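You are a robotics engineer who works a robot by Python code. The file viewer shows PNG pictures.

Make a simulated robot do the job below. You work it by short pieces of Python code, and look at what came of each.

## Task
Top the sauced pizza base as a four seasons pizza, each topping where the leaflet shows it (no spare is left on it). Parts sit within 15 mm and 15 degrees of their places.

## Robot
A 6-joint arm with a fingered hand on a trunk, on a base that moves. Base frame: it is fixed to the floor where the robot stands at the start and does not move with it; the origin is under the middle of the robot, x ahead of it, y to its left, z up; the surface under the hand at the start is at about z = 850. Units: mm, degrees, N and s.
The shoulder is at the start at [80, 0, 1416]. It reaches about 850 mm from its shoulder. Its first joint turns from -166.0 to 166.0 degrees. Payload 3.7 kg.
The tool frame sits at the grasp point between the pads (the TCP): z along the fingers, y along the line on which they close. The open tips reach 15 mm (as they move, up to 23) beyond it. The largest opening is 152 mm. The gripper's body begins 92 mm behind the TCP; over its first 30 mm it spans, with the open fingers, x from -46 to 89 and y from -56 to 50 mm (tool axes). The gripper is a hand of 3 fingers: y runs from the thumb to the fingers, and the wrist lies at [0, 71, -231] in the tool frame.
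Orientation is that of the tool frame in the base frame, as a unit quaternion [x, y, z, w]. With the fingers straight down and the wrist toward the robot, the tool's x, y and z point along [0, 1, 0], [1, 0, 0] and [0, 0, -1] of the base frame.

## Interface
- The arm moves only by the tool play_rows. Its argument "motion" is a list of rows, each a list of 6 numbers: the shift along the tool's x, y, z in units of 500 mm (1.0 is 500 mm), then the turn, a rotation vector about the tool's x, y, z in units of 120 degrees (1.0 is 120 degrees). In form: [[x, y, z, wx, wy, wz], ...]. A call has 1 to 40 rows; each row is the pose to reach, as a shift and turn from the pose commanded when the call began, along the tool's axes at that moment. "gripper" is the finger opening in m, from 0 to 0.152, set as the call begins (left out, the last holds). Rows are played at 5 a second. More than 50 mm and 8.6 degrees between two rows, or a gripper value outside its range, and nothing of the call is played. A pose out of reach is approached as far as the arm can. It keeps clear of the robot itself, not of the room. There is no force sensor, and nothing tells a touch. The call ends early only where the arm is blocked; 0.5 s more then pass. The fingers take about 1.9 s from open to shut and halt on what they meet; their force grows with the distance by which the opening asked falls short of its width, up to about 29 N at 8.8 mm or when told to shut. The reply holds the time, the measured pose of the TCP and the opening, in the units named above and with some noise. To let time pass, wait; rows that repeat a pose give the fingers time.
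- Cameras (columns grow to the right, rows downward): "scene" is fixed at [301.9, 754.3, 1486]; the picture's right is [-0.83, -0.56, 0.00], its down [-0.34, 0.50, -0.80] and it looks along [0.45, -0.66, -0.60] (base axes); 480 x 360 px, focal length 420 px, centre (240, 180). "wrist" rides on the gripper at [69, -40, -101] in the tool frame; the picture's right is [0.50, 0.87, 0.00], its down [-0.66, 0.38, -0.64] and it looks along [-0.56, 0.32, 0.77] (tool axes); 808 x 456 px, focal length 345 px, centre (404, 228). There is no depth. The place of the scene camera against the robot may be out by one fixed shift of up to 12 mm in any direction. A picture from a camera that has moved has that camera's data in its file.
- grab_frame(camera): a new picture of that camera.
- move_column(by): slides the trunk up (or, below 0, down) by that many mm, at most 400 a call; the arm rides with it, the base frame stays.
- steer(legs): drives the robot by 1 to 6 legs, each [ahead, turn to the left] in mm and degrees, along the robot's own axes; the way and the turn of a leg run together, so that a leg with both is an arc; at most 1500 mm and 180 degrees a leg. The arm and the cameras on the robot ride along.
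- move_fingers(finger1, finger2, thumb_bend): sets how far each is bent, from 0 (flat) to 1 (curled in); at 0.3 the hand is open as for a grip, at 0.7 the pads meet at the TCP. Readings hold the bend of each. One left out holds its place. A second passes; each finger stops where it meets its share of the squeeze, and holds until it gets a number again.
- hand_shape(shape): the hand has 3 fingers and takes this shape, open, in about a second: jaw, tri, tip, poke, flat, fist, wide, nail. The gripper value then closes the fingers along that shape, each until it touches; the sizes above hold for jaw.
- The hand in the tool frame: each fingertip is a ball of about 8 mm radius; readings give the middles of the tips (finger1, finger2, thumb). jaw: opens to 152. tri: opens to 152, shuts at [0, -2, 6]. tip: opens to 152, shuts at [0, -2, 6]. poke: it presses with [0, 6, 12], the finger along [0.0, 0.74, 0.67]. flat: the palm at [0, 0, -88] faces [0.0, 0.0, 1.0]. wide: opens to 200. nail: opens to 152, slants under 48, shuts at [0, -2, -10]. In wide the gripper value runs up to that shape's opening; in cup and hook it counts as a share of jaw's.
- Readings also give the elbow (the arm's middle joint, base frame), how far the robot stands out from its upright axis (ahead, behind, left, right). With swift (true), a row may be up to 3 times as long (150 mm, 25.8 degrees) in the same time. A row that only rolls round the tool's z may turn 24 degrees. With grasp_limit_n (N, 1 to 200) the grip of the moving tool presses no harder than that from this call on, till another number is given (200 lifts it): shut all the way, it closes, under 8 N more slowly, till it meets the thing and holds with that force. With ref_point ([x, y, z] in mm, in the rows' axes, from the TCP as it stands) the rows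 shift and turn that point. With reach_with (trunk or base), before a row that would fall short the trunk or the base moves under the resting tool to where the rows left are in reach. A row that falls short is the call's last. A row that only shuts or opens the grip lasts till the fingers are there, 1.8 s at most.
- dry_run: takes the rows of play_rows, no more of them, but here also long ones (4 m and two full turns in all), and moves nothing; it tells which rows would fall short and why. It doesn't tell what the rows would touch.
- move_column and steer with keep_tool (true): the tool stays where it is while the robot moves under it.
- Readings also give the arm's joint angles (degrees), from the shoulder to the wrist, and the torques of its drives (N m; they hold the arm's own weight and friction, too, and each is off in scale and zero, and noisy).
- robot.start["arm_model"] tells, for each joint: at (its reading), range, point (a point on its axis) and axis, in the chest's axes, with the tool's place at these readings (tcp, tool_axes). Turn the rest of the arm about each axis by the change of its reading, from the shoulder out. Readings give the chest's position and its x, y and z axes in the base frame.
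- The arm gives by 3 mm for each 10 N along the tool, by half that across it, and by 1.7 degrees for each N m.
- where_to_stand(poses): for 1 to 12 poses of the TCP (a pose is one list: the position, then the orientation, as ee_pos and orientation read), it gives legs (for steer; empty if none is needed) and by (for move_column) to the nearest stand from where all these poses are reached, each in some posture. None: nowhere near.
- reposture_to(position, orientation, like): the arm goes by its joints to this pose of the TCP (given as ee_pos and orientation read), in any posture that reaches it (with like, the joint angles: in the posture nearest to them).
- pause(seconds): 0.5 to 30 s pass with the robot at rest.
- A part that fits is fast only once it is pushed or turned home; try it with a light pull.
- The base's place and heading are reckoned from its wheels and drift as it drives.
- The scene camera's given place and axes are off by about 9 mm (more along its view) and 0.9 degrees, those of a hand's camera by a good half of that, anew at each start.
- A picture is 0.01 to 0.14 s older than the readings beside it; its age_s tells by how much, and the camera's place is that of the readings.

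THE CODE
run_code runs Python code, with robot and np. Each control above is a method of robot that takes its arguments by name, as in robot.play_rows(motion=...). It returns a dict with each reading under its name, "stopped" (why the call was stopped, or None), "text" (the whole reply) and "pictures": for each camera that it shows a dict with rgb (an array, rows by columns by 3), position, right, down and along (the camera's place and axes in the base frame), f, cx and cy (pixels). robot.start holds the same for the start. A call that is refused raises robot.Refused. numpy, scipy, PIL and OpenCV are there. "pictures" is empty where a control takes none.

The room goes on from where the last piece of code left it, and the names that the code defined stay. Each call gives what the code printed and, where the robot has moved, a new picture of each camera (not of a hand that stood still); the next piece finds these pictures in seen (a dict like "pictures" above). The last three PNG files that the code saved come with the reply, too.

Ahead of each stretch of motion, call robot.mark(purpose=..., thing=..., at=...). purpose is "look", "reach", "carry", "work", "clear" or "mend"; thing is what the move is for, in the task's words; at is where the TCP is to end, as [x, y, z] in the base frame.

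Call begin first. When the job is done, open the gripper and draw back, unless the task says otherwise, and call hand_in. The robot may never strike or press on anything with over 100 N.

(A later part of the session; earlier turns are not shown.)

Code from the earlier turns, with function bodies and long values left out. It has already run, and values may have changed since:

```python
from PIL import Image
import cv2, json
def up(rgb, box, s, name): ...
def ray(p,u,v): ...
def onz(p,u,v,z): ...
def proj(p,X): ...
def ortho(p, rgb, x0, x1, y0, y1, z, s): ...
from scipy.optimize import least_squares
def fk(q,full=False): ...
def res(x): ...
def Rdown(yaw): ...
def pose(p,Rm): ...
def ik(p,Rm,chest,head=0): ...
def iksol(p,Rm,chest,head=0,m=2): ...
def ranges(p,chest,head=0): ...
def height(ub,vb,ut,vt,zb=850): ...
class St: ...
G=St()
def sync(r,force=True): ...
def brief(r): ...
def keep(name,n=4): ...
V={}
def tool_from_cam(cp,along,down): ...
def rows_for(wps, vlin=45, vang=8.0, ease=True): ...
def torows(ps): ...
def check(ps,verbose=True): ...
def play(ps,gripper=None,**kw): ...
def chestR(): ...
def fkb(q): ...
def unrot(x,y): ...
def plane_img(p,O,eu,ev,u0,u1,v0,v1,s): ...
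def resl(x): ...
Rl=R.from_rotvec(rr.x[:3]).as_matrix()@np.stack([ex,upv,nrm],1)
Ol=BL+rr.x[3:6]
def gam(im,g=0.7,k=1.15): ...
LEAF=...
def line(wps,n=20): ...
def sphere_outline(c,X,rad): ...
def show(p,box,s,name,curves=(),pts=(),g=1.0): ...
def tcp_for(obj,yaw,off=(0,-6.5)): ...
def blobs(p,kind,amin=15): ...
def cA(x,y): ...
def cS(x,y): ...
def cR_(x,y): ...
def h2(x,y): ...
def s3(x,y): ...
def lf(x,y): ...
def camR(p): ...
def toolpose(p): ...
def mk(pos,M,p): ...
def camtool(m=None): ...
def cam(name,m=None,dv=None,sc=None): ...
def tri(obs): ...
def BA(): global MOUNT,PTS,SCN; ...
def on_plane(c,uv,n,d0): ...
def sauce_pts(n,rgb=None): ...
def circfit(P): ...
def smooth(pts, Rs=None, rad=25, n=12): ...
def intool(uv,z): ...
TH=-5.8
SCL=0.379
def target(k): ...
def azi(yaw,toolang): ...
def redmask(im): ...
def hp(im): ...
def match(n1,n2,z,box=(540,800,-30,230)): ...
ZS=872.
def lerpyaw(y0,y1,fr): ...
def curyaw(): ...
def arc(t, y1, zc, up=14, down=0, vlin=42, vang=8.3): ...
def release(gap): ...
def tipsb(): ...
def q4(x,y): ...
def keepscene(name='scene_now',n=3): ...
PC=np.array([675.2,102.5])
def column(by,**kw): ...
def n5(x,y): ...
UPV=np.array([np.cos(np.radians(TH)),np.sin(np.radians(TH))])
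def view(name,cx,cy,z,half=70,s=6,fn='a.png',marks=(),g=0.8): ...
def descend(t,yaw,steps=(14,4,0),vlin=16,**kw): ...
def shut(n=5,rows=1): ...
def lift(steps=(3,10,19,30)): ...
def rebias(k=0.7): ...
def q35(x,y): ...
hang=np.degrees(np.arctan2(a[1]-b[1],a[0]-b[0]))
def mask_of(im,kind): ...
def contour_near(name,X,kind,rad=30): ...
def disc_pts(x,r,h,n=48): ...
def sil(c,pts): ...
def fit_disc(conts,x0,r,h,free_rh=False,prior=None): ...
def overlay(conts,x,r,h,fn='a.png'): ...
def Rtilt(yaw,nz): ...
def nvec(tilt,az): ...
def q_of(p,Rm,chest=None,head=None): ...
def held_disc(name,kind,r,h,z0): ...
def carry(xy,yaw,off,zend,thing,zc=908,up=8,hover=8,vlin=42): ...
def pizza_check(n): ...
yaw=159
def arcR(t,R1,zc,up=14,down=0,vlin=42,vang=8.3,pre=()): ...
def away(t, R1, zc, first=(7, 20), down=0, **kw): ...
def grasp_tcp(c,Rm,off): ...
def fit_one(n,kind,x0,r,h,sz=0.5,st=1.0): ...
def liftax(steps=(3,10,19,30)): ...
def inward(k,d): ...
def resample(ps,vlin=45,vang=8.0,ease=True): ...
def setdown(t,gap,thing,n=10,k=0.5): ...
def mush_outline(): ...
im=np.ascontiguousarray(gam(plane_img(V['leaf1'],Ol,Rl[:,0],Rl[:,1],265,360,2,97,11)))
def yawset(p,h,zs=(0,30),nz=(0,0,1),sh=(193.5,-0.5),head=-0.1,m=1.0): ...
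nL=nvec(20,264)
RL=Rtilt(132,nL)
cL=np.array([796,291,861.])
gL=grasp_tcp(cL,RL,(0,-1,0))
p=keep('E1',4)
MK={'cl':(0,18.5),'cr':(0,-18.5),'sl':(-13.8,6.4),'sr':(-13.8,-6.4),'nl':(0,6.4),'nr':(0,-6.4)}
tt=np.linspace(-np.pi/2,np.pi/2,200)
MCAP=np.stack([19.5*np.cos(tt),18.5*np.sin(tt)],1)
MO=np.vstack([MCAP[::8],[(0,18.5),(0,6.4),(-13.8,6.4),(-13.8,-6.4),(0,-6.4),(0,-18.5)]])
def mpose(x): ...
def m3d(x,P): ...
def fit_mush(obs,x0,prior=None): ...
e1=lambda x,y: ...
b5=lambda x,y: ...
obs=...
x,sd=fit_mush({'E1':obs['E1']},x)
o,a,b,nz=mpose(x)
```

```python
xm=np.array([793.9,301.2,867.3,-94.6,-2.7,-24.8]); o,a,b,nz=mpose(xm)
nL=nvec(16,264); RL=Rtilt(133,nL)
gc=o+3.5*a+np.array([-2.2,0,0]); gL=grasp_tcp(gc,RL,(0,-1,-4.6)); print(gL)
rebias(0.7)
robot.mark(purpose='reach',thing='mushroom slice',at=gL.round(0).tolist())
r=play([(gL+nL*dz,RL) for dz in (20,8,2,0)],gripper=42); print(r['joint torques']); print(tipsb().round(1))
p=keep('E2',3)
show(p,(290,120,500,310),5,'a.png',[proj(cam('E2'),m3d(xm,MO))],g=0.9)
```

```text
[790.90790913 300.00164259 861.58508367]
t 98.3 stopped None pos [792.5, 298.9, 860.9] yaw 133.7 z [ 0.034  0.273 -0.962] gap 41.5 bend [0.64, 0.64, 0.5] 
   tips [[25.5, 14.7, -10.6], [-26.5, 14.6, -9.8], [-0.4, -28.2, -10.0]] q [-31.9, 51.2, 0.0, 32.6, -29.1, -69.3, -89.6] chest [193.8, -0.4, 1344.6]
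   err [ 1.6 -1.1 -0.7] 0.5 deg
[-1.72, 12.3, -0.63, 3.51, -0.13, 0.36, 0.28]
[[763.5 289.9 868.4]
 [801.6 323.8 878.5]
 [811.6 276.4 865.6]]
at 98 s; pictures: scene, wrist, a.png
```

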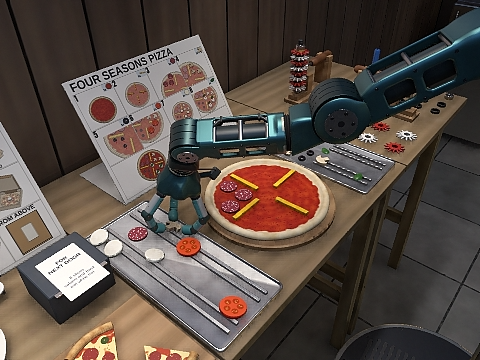

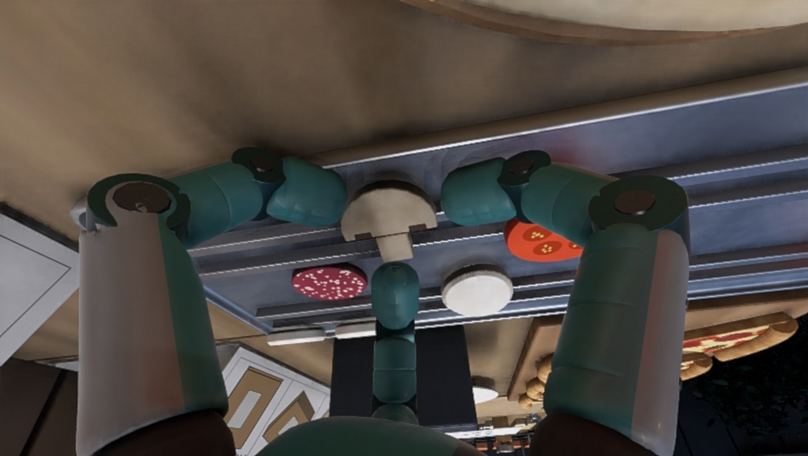

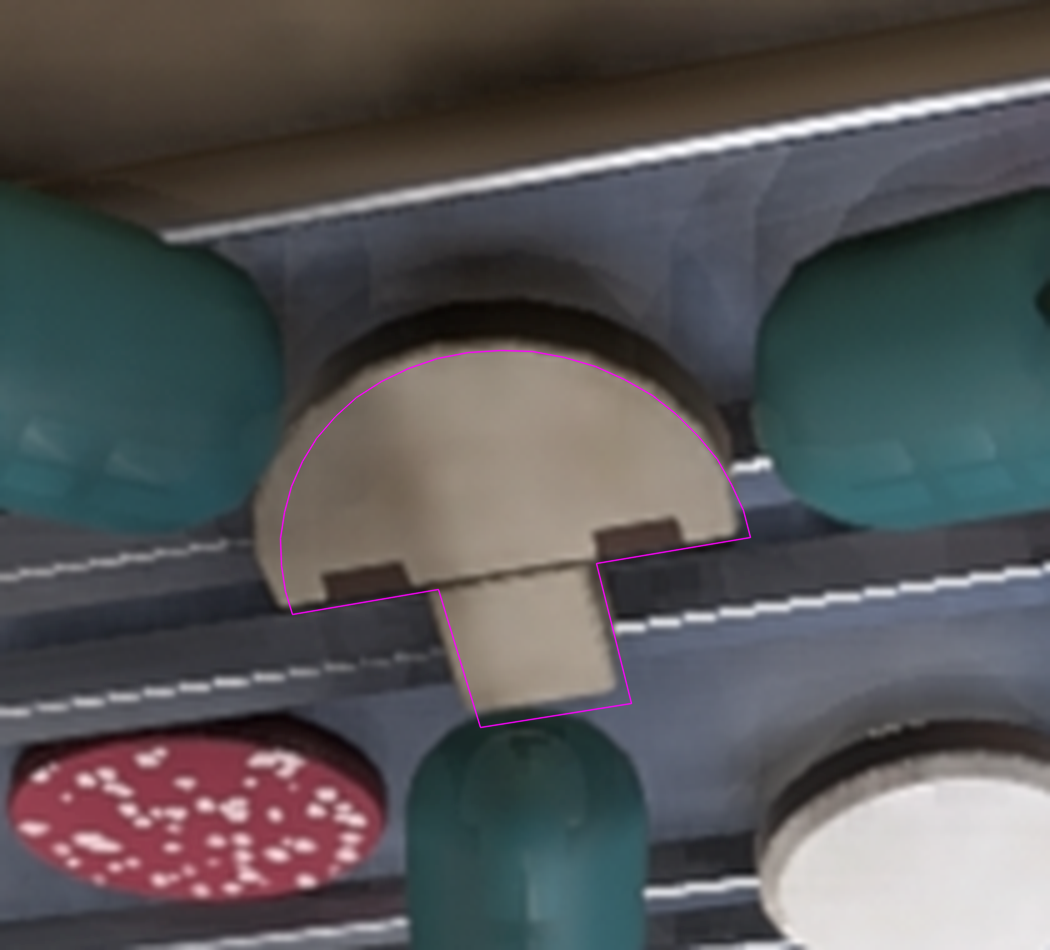

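```python
r=shut(5)
robot.mark(purpose='carry',thing='mushroom slice',at=[*target('m1').round(0).tolist(),877])
r=liftax(); p=keep('E3',3)
show(p,(290,120,500,310),5,'a.png',g=0.9)
```

```text
t 99.3 stopped None pos [791.4, 298.4, 860.4] yaw 133.8 z [ 0.033  0.275 -0.961] gap 32.4 bend [0.68, 0.67, 0.53] 
   tips [[20.1, 11.3, -9.8], [-20.9, 12.0, -10.6], [-0.5, -25.6, -10.6]] q [-31.9, 51.2, 0.0, 32.6, -29.0, -69.3, -89.6] chest [194.3, -0.4, 1344.5]
   err [ 0.5 -1.6 -1.2] 0.4 deg
t 100.5 stopped None pos [791.7, 290.5, 888.6] yaw 133.8 z [ 0.035  0.275 -0.961] gap 32.0 bend [0.68, 0.67, 0.53] 
   tips [[20.1, 11.3, -9.8], [-20.9, 12.0, -10.6], [0.1, -25.0, -9.9]] q [-31.2, 47.5, 0.0, 46.7, -27.4, -78.0, -95.4] chest [194.3, -0.6, 1344.5]
   err [ 1.7 -1.3 -1.8] 0.5 deg
at 101 s; pictures: scene, wrist, a.png
```

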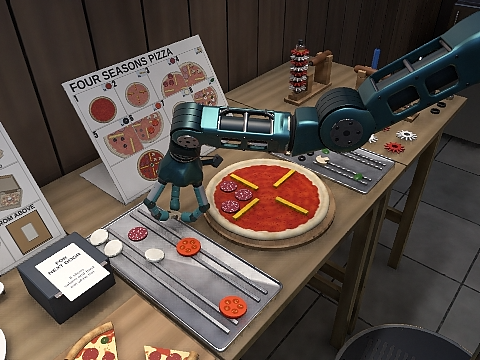

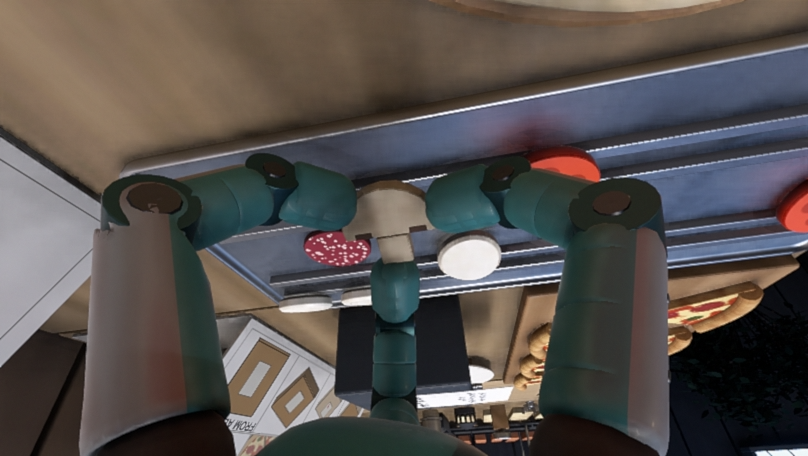

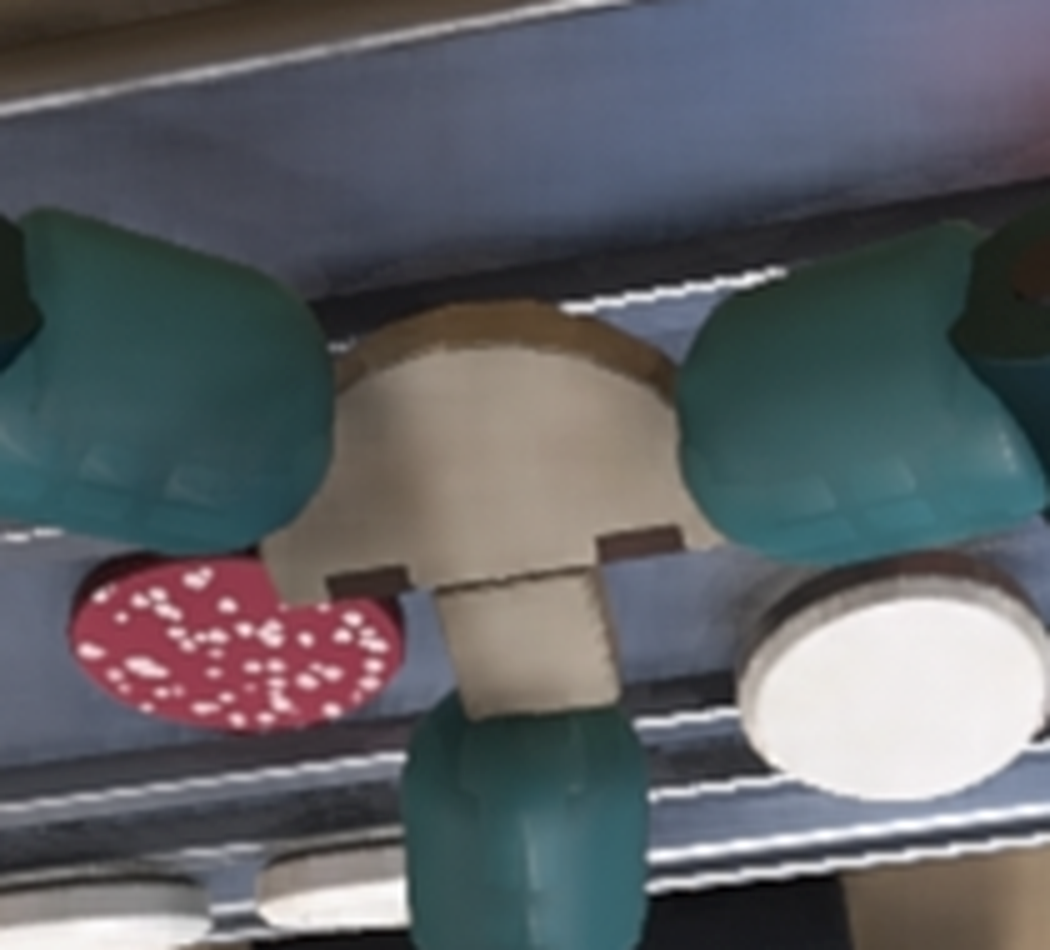

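```python
e3=lambda x,y:(290+x/5,120+y/5)
def held_mush(name,o,x0,sz=0.7,st=3):
    x0=np.array(x0,float)
    x,sd=fit_mush({name:o},x0,prior=lambda x:np.array([(x[2]-x0[2])/sz,(x[4]-x0[4])/st,(x[5]-x0[5])/st])*0.5)
    t,Rm=V[name]['tp']; o_,a,b,nz=mpose(x); return Rm.T@(o_-t),Rm.T@a,Rm.T@nz,sd
x0=xm.copy(); x0[:3]+=V['E3']['tp'][0]-V['E2']['tp'][0]
ho,ha,hn,sd=held_mush('E3',{'cl':e3(284,606),'sl':e3(474,720),'sr':e3(620,703),'nl':e3(437,592),'nr':e3(595,566),'cap':[e3(490,342),e3(380,372),e3(630,380)]},x0)
print(ho.round(1),ha.round(2),hn.round(2),sd)
hang=np.degrees(np.arctan2(ha[1],ha[0])); MAZ=TH-45
yaw=(MAZ-90+hang)%360; print(yaw)
low=max((ho+P[0]*ha+P[1]*np.cross(hn,ha)-6.5*hn)[2] for P in MO); print('lowest',low)
print(q_of(tcp_for([*inward('m1',2),877],yaw,ho[:2]),Rdown(yaw)),q_of(tcp_for([*inward('m1',2),900],yaw,ho[:2]),Rdown(yaw)))
```

```text
Traceback (most recent call last):
  File "code77", line 7, in <module>
    x0=xm.copy(); x0[:3]+=V['E3']['tp'][0]-V['E2']['tp'][0]
                          ~~~~~~~^^^^^^
KeyError: 'tp'
at 101 s; pictures: none, as the robot has not moved
```

```python
_keep0=keep
def keep(name,n=4):
    p=_keep0(name,n); cam(name); return p
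cam('E3')
x0=xm.copy(); x0[:3]+=V['E3']['tp'][0]-V['E2']['tp'][0]
ho,ha,hn,sd=held_mush('E3',{'cl':e3(284,606),'sl':e3(474,720),'sr':e3(620,703),'nl':e3(437,592),'nr':e3(595,566),'cap':[e3(490,342),e3(380,372),e3(630,380)]},x0)
print(ho.round(1),ha.round(2),hn.round(2),sd)
hang=np.degrees(np.arctan2(ha[1],ha[0])); MAZ=TH-45
yaw=(MAZ-90+hang)%360; print(yaw)
low=max((ho+P[0]*ha+P[1]*np.cross(hn,ha)-6.5*hn)[2] for P in MO); print('lowest',low)
print(q_of(tcp_for([*inward('m1',2),877],yaw,ho[:2]),Rdown(yaw)),q_of(tcp_for([*inward('m1',2),900],yaw,ho[:2]),Rdown(yaw)))
```

```text
[-3.2  1.  -5.9] [ 0.74 -0.65  0.15] [ 0.11 -0.11 -0.99] 0.5830522318486022
178.1152820414452
lowest 3.562562463931193
[-8.0, 22.0, 90.0, -7.0, -73.0, -170.0] [-8.0, 23.0, 93.0, -7.0, -77.0, -171.0]
at 101 s; pictures: none, as the robot has not moved
```

```python
rebias(0.5); yaw=176.5
t=carry(inward('m1',2),yaw,ho[:2],ZS+4.7,'mushroom slice',up=6,zc=910)
p=keep('E4',3)
def sauce_pts(n,rgb=None):
    im=V[n]['rgb'] if rgb is None else rgb
    hsv=cv2.cvtColor(im,cv2.COLOR_RGB2HSV).astype(int); h,s,v=hsv[...,0],hsv[...,1],hsv[...,2]
    red=(((h<8)|(h>172))&(s>125)&(v>50)).astype(np.uint8); crust=((h>10)&(h<28)&(s<110)&(s>25)&(v>0.55*np.percentile(v,97))).astype(np.uint8)
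    cs,_=cv2.findContours(red,cv2.RETR_EXTERNAL,cv2.CHAIN_APPROX_NONE); near=cv2.dilate(crust,np.ones((5,5),np.uint8))
    c=cam(n); out=[]
    for cc in cs:
        if cv2.contourArea(cc)<300: continue
        for q in cc[:,0,:]:
            if near[q[1],q[0]] and abs(np.linalg.norm(onz(c,q[0]+.5,q[1]+.5,872)[:2]-PC)-123)<10: out.append(q)
    return np.array(out)+.5
def pizza_check(n):
    c=cam(n); P=sauce_pts(n)
    if len(P)>50:
        X=np.array([onz(c,u,v,872) for u,v in P])
        s=least_squares(lambda x: np.hypot(X[:,0]-x[0],X[:,1]-x[1])-123,PC,loss='soft_l1',f_scale=1.5); print('pizza',s.x.round(1),len(P)); return s.x
pizza_check('E4'); print(p['tp'][0]+p['tp'][1]@ho,target('m1'))
```

```text
t 102.7 stopped None pos [756.9, 55.9, 886.1] yaw 176.4 z [-0.001 -0.001 -1.   ] gap 31.9 bend [0.68, 0.67, 0.53] 
   tips [[19.1, 10.9, -9.8], [-20.9, 12.0, -10.6], [0.1, -25.0, -9.9]] q [-8.5, 22.8, 0.0, 90.9, -7.9, -74.5, -168.7] chest [193.1, -0.9, 1344.2]
   err [-0.6 -1.5  1.4] 0.2 deg
pizza [673.7 104.2] 741
[756.011466    59.04461125 892.01851145] [758.47672109  59.7555416 ]
at 103 s; pictures: scene, wrist
```

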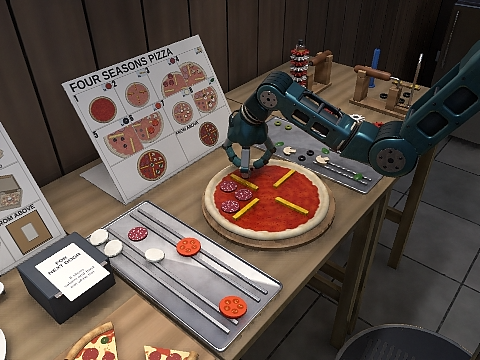

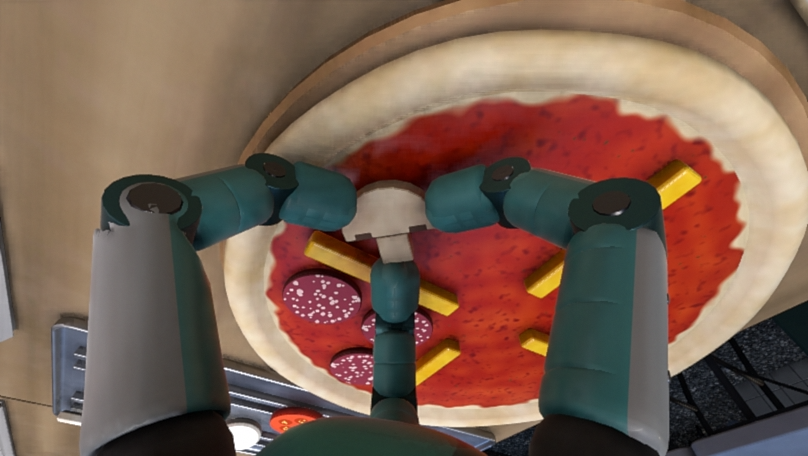

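```python
PC=np.array([674.3,103.2])
setdown(t+[-0.5,0.3,0.3],40,'mushroom slice',k=0.6); p=keep('E5',2); pizza_check('E5')
```

```text
t 103.4 stopped None pos [757.6, 57.8, 878.6] yaw 176.4 z [ 0.001 -0.001 -1.   ] gap 32.2 bend [0.69, 0.67, 0.53] 
   tips [[19.1, 10.9, -9.8], [-20.9, 12.0, -10.6], [0.1, -25.0, -9.9]] q [-8.8, 22.5, 0.0, 89.5, -8.3, -72.8, -168.1] chest [192.0, -1.3, 1343.0]
   err [0.6 0.1 1.6] 0.1 deg
[-1.27, 7.92, -0.04, 3.42, 0.07, 0.55, 0.28]
t 104.7 stopped None pos [757.0, 58.3, 876.9] yaw 176.4 z [ 0.  0. -1.] gap 39.5 bend [0.66, 0.64, 0.5] 
   tips [[23.3, 13.6, -10.1], [-25.5, 13.4, -10.4], [-0.4, -28.4, -11.4]] q [-8.8, 22.4, 0.0, 89.6, -8.2, -72.8, -168.1] chest [191.9, -1.2, 1342.9]
   err [-0.   0.6 -0.1] 0.1 deg
[-0.92, 8.56, -0.41, 4.67, -0.08, 0.87, 0.28]
pizza [673.9 103.8] 745
at 105 s; pictures: scene, wrist
```

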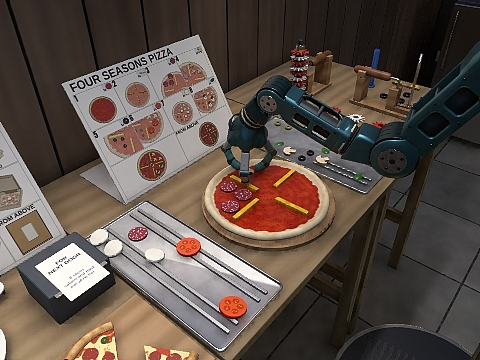

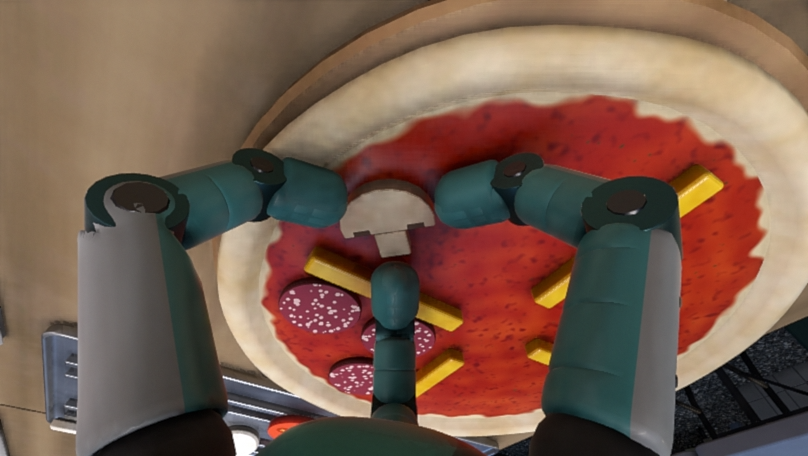

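```python
robot.mark(purpose='clear',thing='mushroom slice',at=(G.p+[0,0,120]).round(0).tolist())
r=column(120); p=keep('F0',4); pizza_check('F0'); rebias(0.6)
xA=np.array([728.1,-112.75,859,24.8,0,0]); o,a,b,nz=mpose(xA)
RA=Rdown(147); gA=grasp_tcp(o+3.3*a,RA,(0,-1,-3.2))
robot.mark(purpose='reach',thing='mushroom slice',at=gA.round(0).tolist())
ps=resample(smooth([gA+[3,25,75],gA+[0,0,28]],[Rdown(152),RA],40),42,8.3); print(len(ps),check(ps))
r=play(ps,gripper=41); p=keep('F1',4)
im1=view('F1',728,-113,859,half=50,s=8,fn=None)
def draw(im,cx,cy,half,s,P):
    cv2.polylines(im,[np.stack([(cy+half-P[:,1])*s,(cx+half-P[:,0])*s],1).round().astype(np.int32)],True,(255,0,255),1,cv2.LINE_AA); return im
Image.fromarray(draw(im1,728,-113,50,8,m3d(xA,MO))).save('a.png')
view('F0',710,100,877,half=130,s=4,fn='b.png',marks=[target(k) for k in LEAF]);
```

```text
t 106.7 stopped None pos [758.6, 57.2, 995.0] yaw 176.4 z [-0.001 -0.001 -1.   ] gap 40.2 bend [0.65, 0.64, 0.51] 
   tips [[24.2, 14.3, -10.2], [-24.0, 14.1, -10.2], [0.0, -29.0, -9.5]] q [-8.8, 22.3, 0.0, 89.1, -8.3, -72.3, -168.0] chest [193.8, -1.2, 1465.5]
   err [ 1.6 -0.5 -2. ]
pizza [675.6 102.8] 446
7 0
t 108.5 stopped None pos [729.8, -111.9, 884.8] yaw 146.7 z [ 0.001  0.003 -1.   ] gap 41.2 bend [0.64, 0.64, 0.51] 
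   tips [[25.1, 14.5, -10.1], [-25.0, 14.4, -9.4], [0.0, -29.0, -9.5]] q [10.2, 18.7, 0.0, 70.5, -18.0, -52.9, -150.9] chest [193.5, -1.0, 1465.5]
   err [-0.5 -1.1  1. ] 0.3 deg
at 109 s; pictures: scene, wrist, a.png, b.png
```

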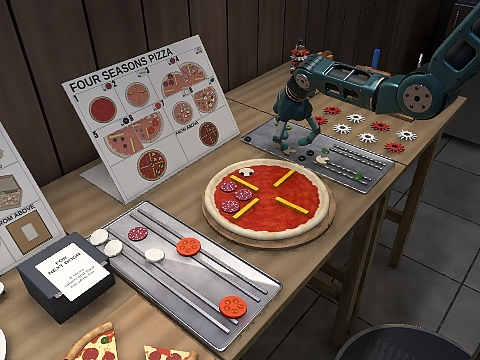

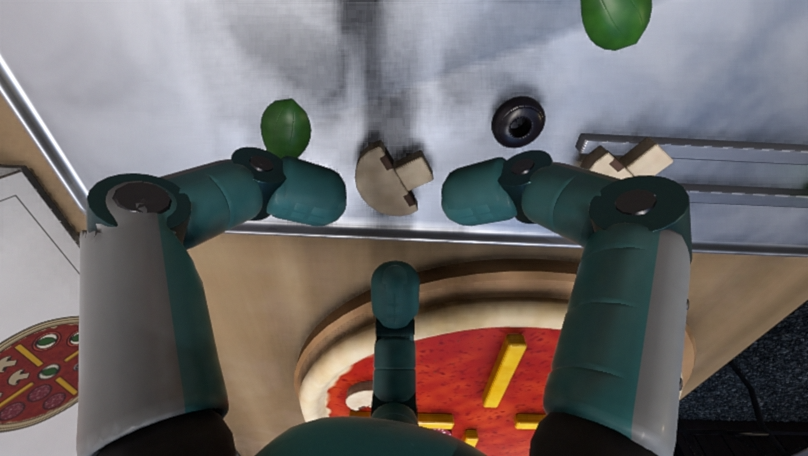

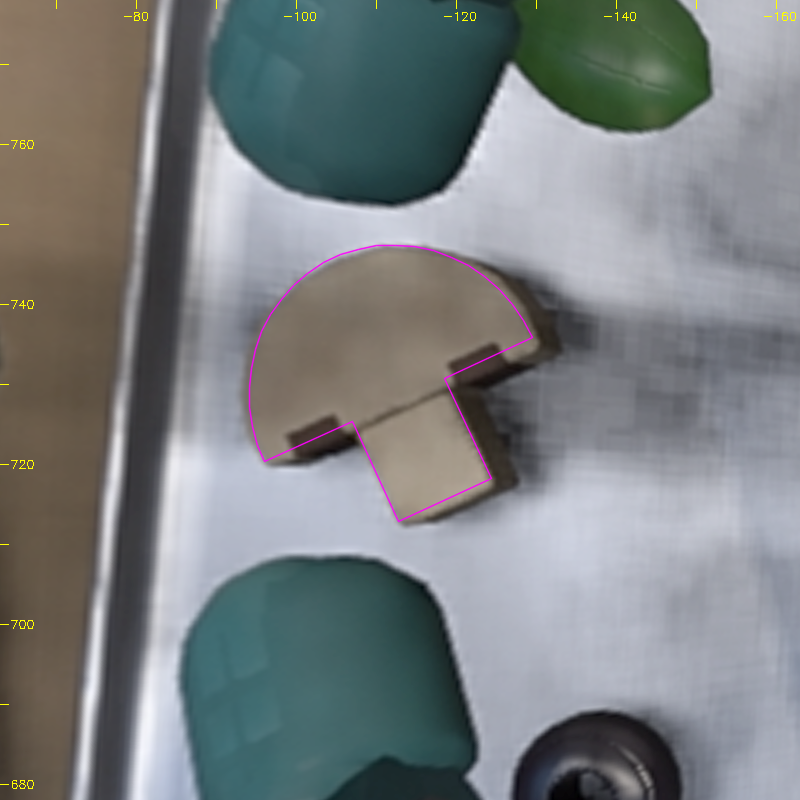

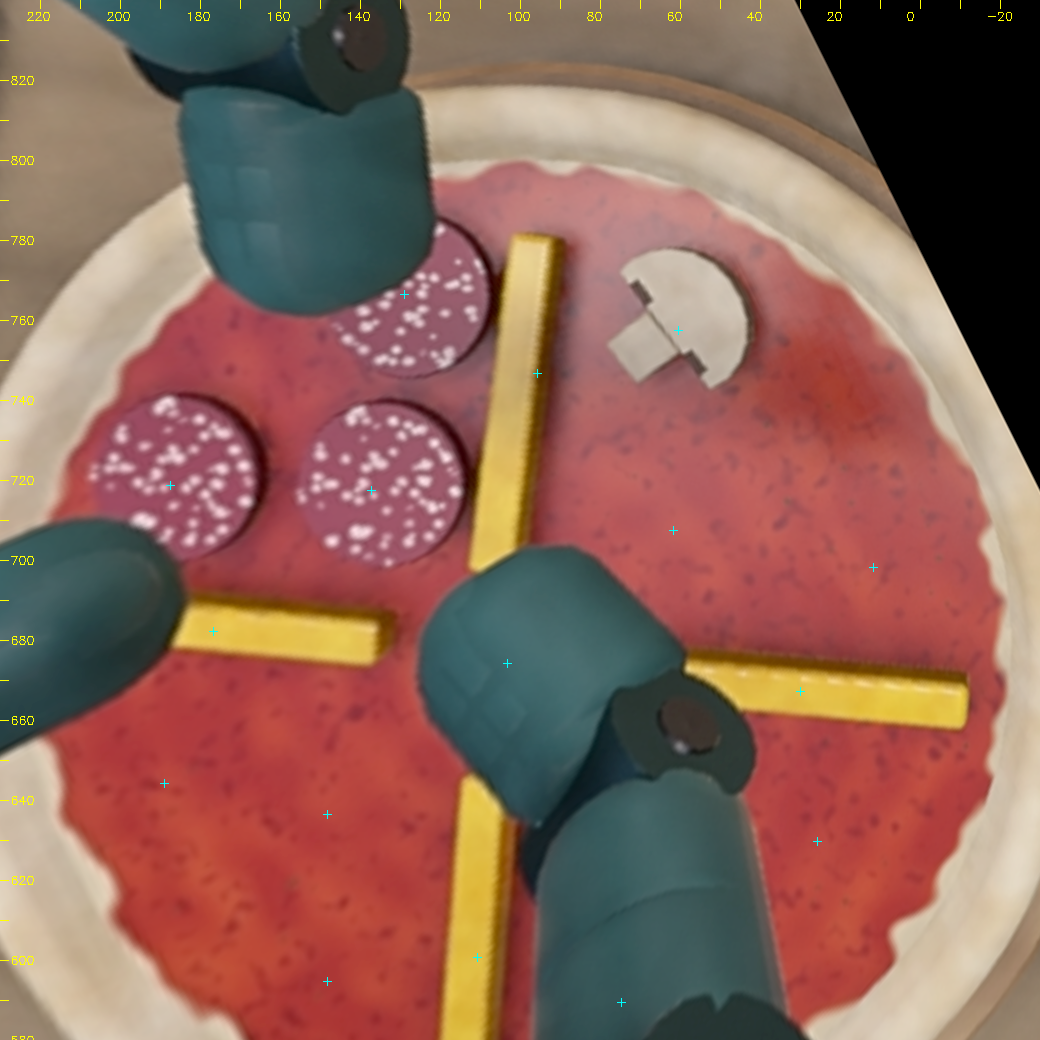

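```python
xA[:2]=[727.7,-112.9]; o,a,b,nz=mpose(xA); gA=grasp_tcp(o+3.0*a,RA,(0,-1,-3.4)); print(gA)
rebias(0.6)
r=play([(gA+[0,0,dz],RA) for dz in (15,6,1.5,0)]); print(r['joint torques']); print(tipsb().round(1))
p=keep('F2',3)
if np.linalg.norm(G.mp-G.p)<2.2:
    r=shut(5)
    robot.mark(purpose='carry',thing='mushroom slice',at=[*target('m2').round(0).tolist(),877])
    r=liftax(); p=keep('F3',3)
show(p,(290,120,500,310),5,'a.png',g=0.8)
```

```text
[ 729.58466187 -111.09700472  855.6       ]
t 109.7 stopped None pos [730.4, -109.3, 855.5] yaw 146.9 z [ 0.003  0.004 -1.   ] gap 41.5 bend [0.64, 0.64, 0.51] 
   tips [[25.1, 14.5, -10.1], [-25.2, 14.6, -10.4], [0.0, -29.0, -9.5]] q [10.2, 19.8, 0.0, 62.5, -19.9, -46.3, -147.9] chest [193.4, -1.2, 1465.5]
   err [ 0.8  1.8 -0.1] 0.3 deg
[-0.54, 6.87, -0.51, 3.86, -0.02, 0.51, 0.28]
[[ 704.5 -122.4  865.5]
 [ 731.9  -80.3  866. ]
 [ 754.7 -125.2  865. ]]
t 110.8 stopped None pos [729.9, -109.1, 855.5] yaw 146.9 z [-0.001  0.002 -1.   ] gap 32.2 bend [0.68, 0.68, 0.53] 
   tips [[20.7, 12.4, -10.7], [-20.3, 11.8, -11.4], [0.2, -23.7, -10.7]] q [10.1, 19.8, 0.0, 62.6, -20.0, -46.5, -147.9] chest [193.5, -1.2, 1465.5]
   err [ 0.3  2.  -0.1] 0.2 deg
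t 112.1 stopped None pos [729.5, -110.2, 885.1] yaw 146.9 z [ 0.004  0.002 -1.   ] gap 31.2 bend [0.68, 0.68, 0.53] 
   tips [[20.1, 11.9, -9.5], [-19.9, 10.7, -9.3], [0.5, -23.8, -10.6]] q [9.9, 18.6, 0.0, 70.9, -18.1, -53.3, -150.7] chest [193.7, -1.2, 1465.5]
   err [-0.1  0.9 -0.5] 0.3 deg
at 112 s; pictures: scene, wrist, a.png
```

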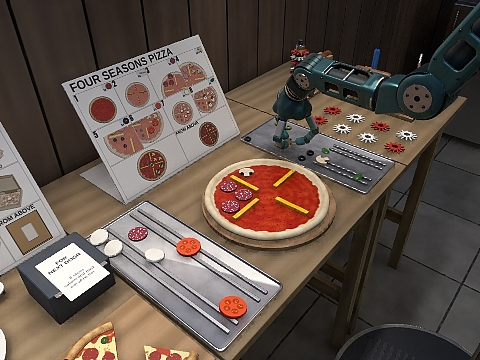

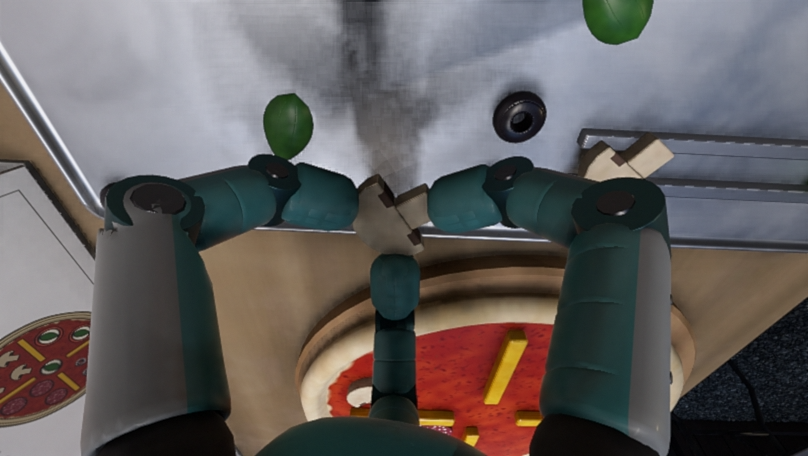

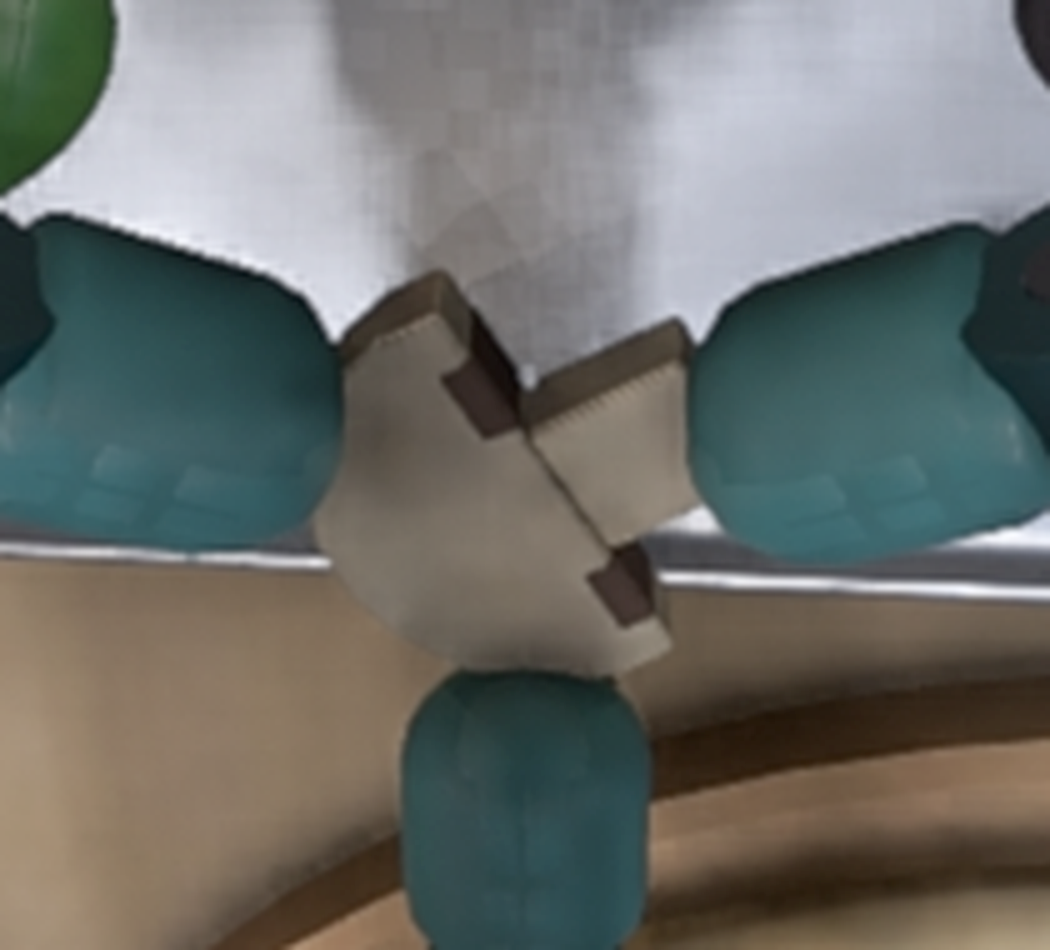

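```python
x0=xA.copy(); x0[:3]+=V['F3']['tp'][0]-V['F2']['tp'][0]
ho,ha,hn,sd=held_mush('F3',{'cl':e3(671,650),'cr':e3(435,313),'sr':e3(676,358),'nl':e3(610,553),'nr':e3(527,432),'cap':[e3(330,565),e3(400,630)]},x0)
print(ho.round(1),ha.round(2),hn.round(2),sd)
hang=np.degrees(np.arctan2(ha[1],ha[0])); yaw=(MAZ-90+hang)%360; print(yaw)
low=max((ho+P[0]*ha+P[1]*np.cross(hn,ha)-6.5*hn)[2] for P in MO); print('lowest',low)
rebias(0.5)
t=carry(target('m2'),yaw,ho[:2],ZS+5,'mushroom slice',up=8,zc=908)
p=keep('F4',3); pizza_check('F4'); print(p['tp'][0]+p['tp'][1]@ho,target('m2'))
view('F4',720,70,879.5,half=80,s=5,fn='b.png',marks=[target(k) for k in LEAF]+[(*x[:2],9) for x in tipsb()]);
```

```text
[ 3.4  1.7 -2.8] [-0.86 -0.5  -0.03] [ 0.04 -0.01 -1.  ] 0.7060087760381955
69.28712727312472
lowest 4.256080991252118
t 115.1 stopped None pos [710.8, 58.6, 885.9] yaw 69.2 z [ 0.     0.002 -1.   ] gap 30.4 bend [0.68, 0.68, 0.53] 
   tips [[20.1, 11.9, -9.5], [-19.9, 10.7, -9.3], [0.5, -23.8, -10.6]] q [-15.3, 37.0, 0.0, 39.1, -31.8, -100.5, -52.9] chest [193.8, -1.1, 1465.5]
   err [ 0.8 -0.4  0.9] 0.2 deg
pizza [673.9 102.8] 525
[707.61891334  61.93909894 888.74765931] [707.42182562  61.74058815]
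at 115 s; pictures: scene, wrist, b.png
```

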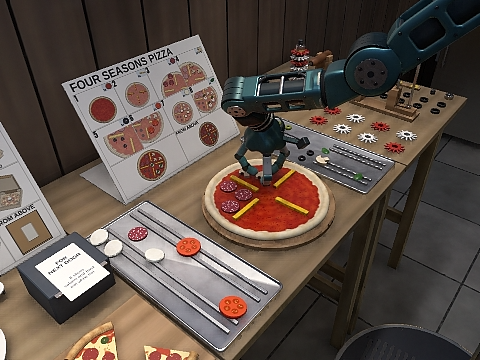

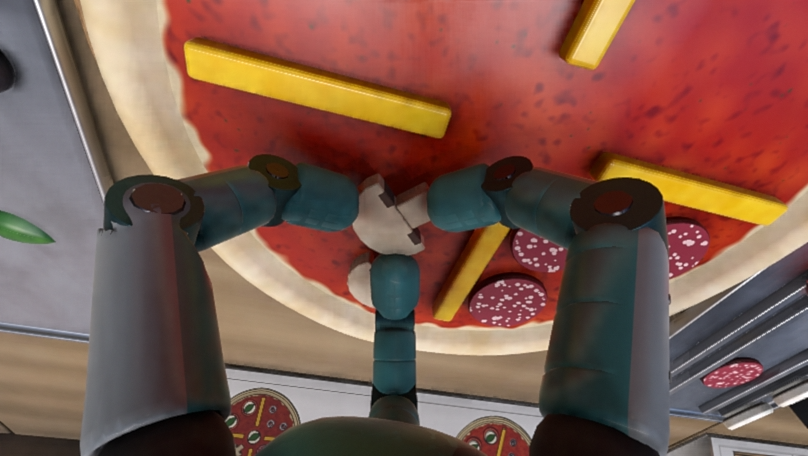

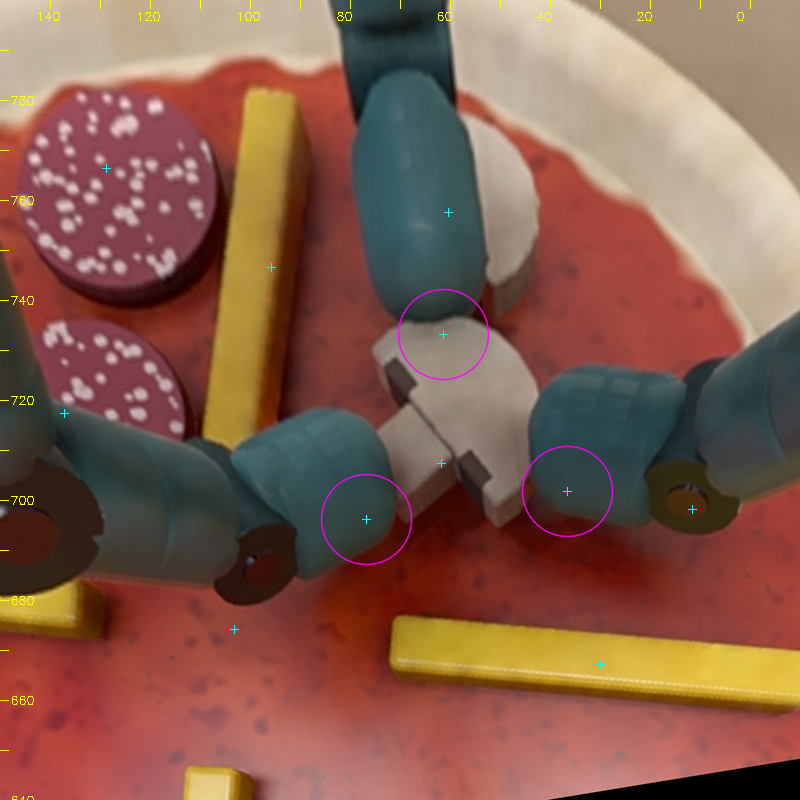

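```python
setdown(t+[0,0,0.3],38,'mushroom slice',k=0.7); keep('F5',2)
xB=np.array([631.3,-114.3,866.3,51.6,0,0]); o,a,b,nz=mpose(xB)
for yw in (150,153,155,157): print(yw,q_of([634,-112,862],Rdown(yw)),q_of([634,-112,897],Rdown(yw)),q_of([700,12,877],Rdown(yw-102.4)),q_of([700,12,900],Rdown(yw-102.4)))
RB=Rdown(153); gB=grasp_tcp(o+3.3*a,RB,(0,-1,-4))
robot.mark(purpose='reach',thing='mushroom slice',at=gB.round(0).tolist())
r=away(gB+[0,0,28],RB,905,down=4); p=keep('G1',4)
im1=view('G1',632,-114,866.3,half=50,s=8,fn=None)
Image.fromarray(draw(im1,632,-114,50,8,m3d(xB,MO))).save('a.png')
```

```text
t 115.9 stopped None pos [709.8, 59.9, 876.4] yaw 69.2 z [ 0.     0.002 -1.   ] gap 30.4 bend [0.68, 0.68, 0.53] 
   tips [[20.1, 11.9, -9.5], [-19.9, 10.7, -9.3], [0.5, -23.8, -10.6]] q [-15.4, 38.2, 0.0, 34.6, -31.5, -97.8, -51.1] chest [193.4, -1.0, 1465.5]
   err [-0.2  0.9 -0.9] 0.2 deg
[-0.46, 10.72, -0.05, 3.15, -0.2, -0.1, 0.31]
t 117.0 stopped None pos [710.3, 59.1, 877.1] yaw 69.2 z [ 0.     0.002 -1.   ] gap 37.0 bend [0.65, 0.66, 0.51] 
   tips [[23.0, 12.6, -9.7], [-23.4, 12.8, -9.7], [0.5, -26.7, -10.9]] q [-15.4, 38.2, 0.0, 34.5, -31.5, -97.7, -51.1] chest [193.8, -1.1, 1465.5]
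   err [ 0.3  0.1 -0.2] 0.2 deg
[-0.49, 12.3, -0.54, 3.76, -0.4, -0.21, 0.23]
150 [14.0, 2.0, 89.0, -13.0, -52.0, -160.0] [14.0, 2.0, 97.0, -12.0, -60.0, -162.0] [-8.0, 38.0, 34.0, -25.0, -104.0, -39.0] [-8.0, 35.0, 45.0, -26.0, -111.0, -43.0]
153 [15.0, 2.0, 89.0, -10.0, -52.0, -164.0] [15.0, 1.0, 97.0, -9.0, -59.0, -166.0] [-8.0, 37.0, 36.0, -26.0, -104.0, -42.0] [-8.0, 35.0, 47.0, -28.0, -111.0, -45.0]
155 [15.0, 2.0, 89.0, -8.0, -51.0, -167.0] [15.0, 1.0, 97.0, -7.0, -59.0, -169.0] [-8.0, 37.0, 37.0, -27.0, -104.0, -44.0] [-8.0, 34.0, 48.0, -28.0, -110.0, -47.0]
157 [16.0, 2.0, 89.0, -6.0, -51.0, -171.0] [16.0, 1.0, 97.0, -6.0, -59.0, -172.0] [-9.0, 36.0, 39.0, -28.0, -103.0, -45.0] [-9.0, 34.0, 49.0, -29.0, -110.0, -49.0]
t 120.2 stopped None pos [632.0, -109.3, 889.5] yaw 153.2 z [ 0.001 -0.002 -1.   ] gap 37.4 bend [0.65, 0.65, 0.51] 
   tips [[23.7, 14.3, -9.8], [-23.4, 12.8, -9.7], [0.5, -26.7, -10.9]] q [14.5, 0.9, 0.0, 95.9, -9.3, -57.6, -165.5] chest [194.1, -1.2, 1465.5]
   err [-0.5  2.  -0.8] 0.3 deg
at 120 s; pictures: scene, wrist, a.png
```

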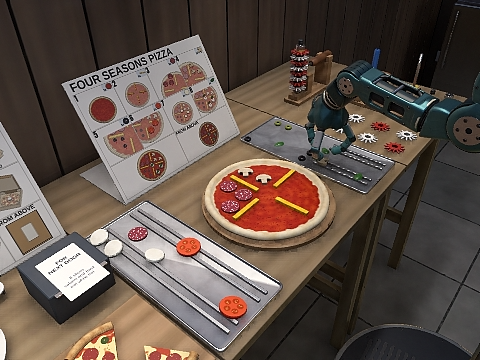

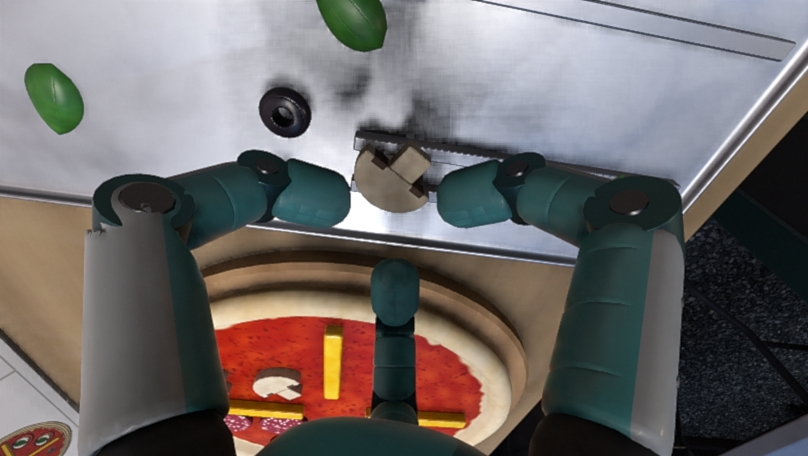

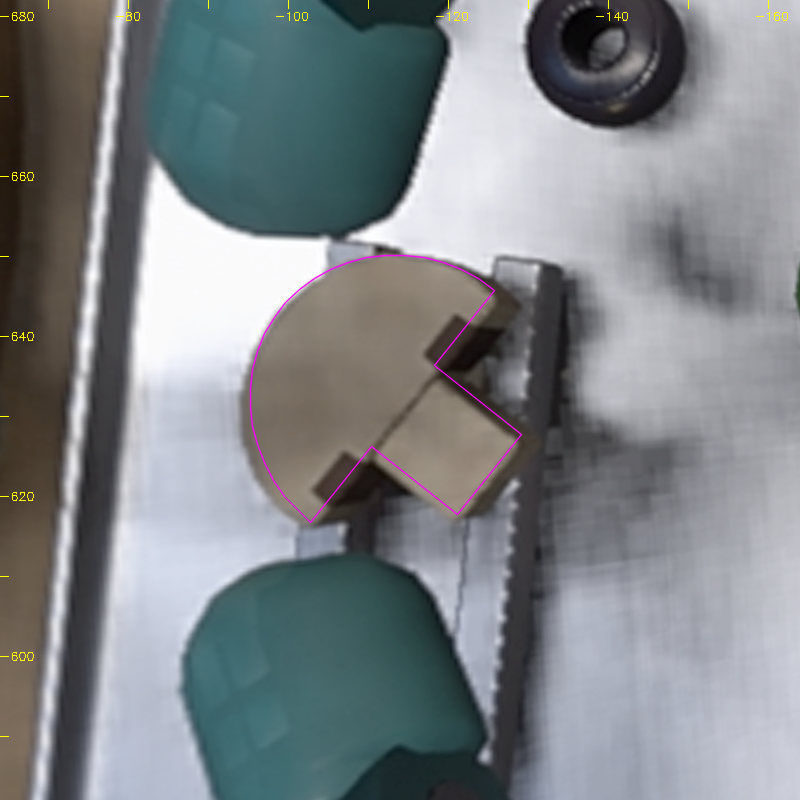

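```python
xB[:2]=[630.9,-114.1]; o,a,b,nz=mpose(xB); RB=Rdown(154)
gB=grasp_tcp(o+3.1*a-3.2*b,RB,(0,-1,-4)); print(gB)
rebias(0.6)
r=play([(gB+[0,0,dz],RB) for dz in (15,6,1.5,0)],gripper=42); print(r['joint torques']); print(tipsb().round(1))
p=keep('G2',3)
if np.linalg.norm(G.mp-G.p)<2.2:
    r=shut(5)
    robot.mark(purpose='carry',thing='mushroom slice',at=[*target('m3').round(0).tolist(),877])
    r=liftax(); p=keep('G3',3)
show(p,(290,120,500,310),5,'a.png',g=0.8)
```

```text
[ 634.43458314 -113.21985203  862.3       ]
t 121.5 stopped None pos [633.3, -112.2, 862.2] yaw 153.9 z [ 0.003 -0.001 -1.   ] gap 40.6 bend [0.64, 0.64, 0.5] 
   tips [[24.9, 14.7, -9.6], [-25.0, 15.0, -9.9], [0.4, -29.1, -9.7]] q [15.1, 1.7, 0.0, 88.9, -9.0, -51.3, -166.0] chest [193.8, -1.2, 1465.5]
   err [-1.1  1.  -0.1] 0.2 deg
[-0.13, 4.62, 0.25, 3.88, -0.11, 0.88, 0.1]
[[ 609.1 -128.1  871.7]
 [ 630.8  -83.1  872.1]
 [ 659.2 -125.3  872. ]]
t 122.4 stopped None pos [633.3, -112.2, 862.6] yaw 153.9 z [ 0.003 -0.001 -1.   ] gap 32.8 bend [0.67, 0.67, 0.53] 
   tips [[21.2, 12.4, -9.2], [-20.9, 11.4, -9.8], [0.2, -24.6, -10.8]] q [15.1, 1.7, 0.0, 88.9, -8.9, -51.3, -166.1] chest [193.6, -1.2, 1465.5]
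   err [-1.1  1.   0.3] 0.2 deg
t 123.6 stopped None pos [634.2, -113.1, 892.0] yaw 153.9 z [ 0.003 -0.001 -1.   ] gap 32.3 bend [0.68, 0.68, 0.53] 
   tips [[19.6, 12.3, -11.6], [-20.9, 11.4, -9.8], [0.2, -24.6, -10.8]] q [15.2, 1.3, 0.0, 95.8, -8.1, -57.8, -167.4] chest [193.7, -1.2, 1465.5]
   err [-0.2  0.1 -0.3] 0.2 deg
at 124 s; pictures: scene, wrist, a.png
```

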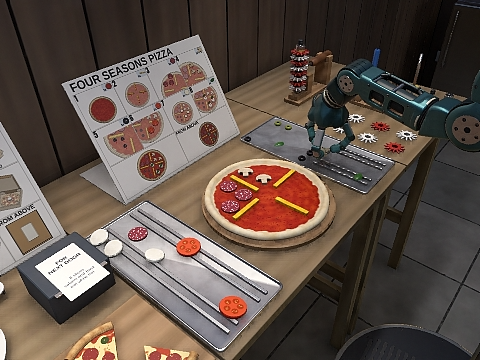

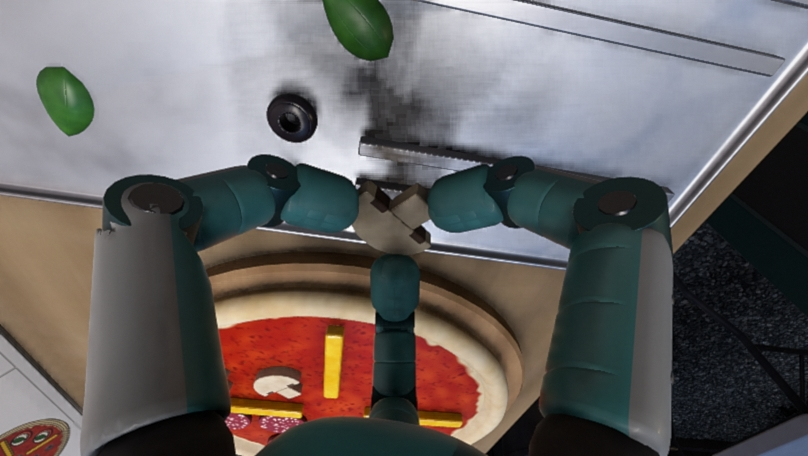

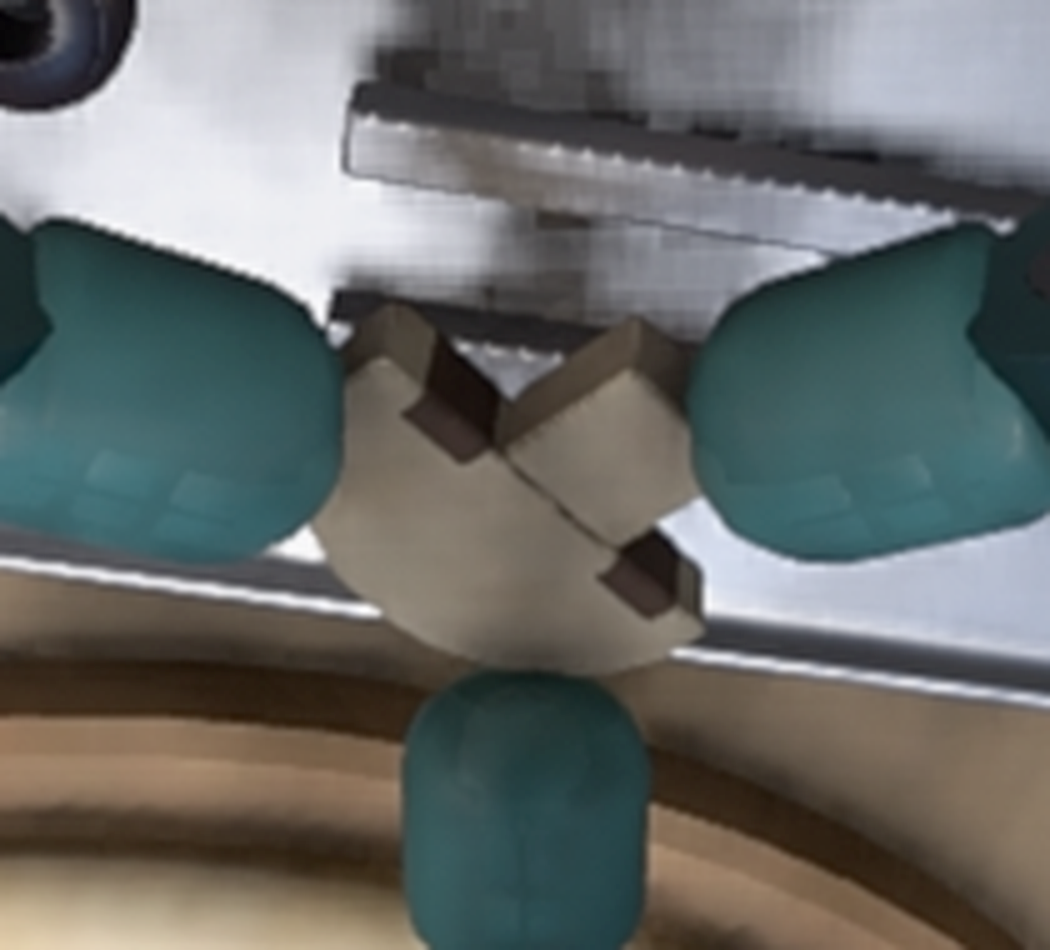

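```python
x0=xB.copy(); x0[:3]+=V['G3']['tp'][0]-V['G2']['tp'][0]
ho,ha,hn,sd=held_mush('G3',{'cl':e3(703,634),'cr':e3(385,355),'sr':e3(630,367),'nl':e3(617,548),'nr':e3(502,450),'cap':[e3(330,565),e3(420,642)]},x0)
print(ho.round(1),ha.round(2),hn.round(2),sd)
hang=np.degrees(np.arctan2(ha[1],ha[0])); yaw=(MAZ-90+hang)%360; print(yaw)
low=max((ho+P[0]*ha+P[1]*np.cross(hn,ha)-6.5*hn)[2] for P in MO); print('lowest',low)
rebias(0.5)
t=carry(inward('m3',1.5)+UPV*1,yaw,ho[:2],ZS+5.3,'mushroom slice',up=6,zc=903)
p=keep('G4',3); pizza_check('G4'); print(p['tp'][0]+p['tp'][1]@ho,target('m3'))
```

```text
[ 2.6  1.4 -3.2] [-0.95 -0.31  0.07] [-0.07 -0.01 -1.  ] 0.7926676089768622
57.16376140924092
lowest 4.6046051526695715
t 126.8 stopped None pos [699.3, 11.4, 885.4] yaw 57.4 z [-0.002  0.001 -1.   ] gap 32.2 bend [0.68, 0.68, 0.53] 
   tips [[19.6, 12.3, -11.6], [-20.9, 11.4, -9.8], [0.2, -24.6, -10.8]] q [-8.8, 34.2, 0.0, 44.3, -29.9, -105.5, -49.7] chest [193.9, -1.3, 1465.5]
   err [-0.9  1.   0.1] 0.2 deg
pizza [673.6 103.3] 292
[698.31645599  14.18648534 889.4088474 ] [698.14192284  11.63588017]
at 127 s; pictures: scene, wrist
```

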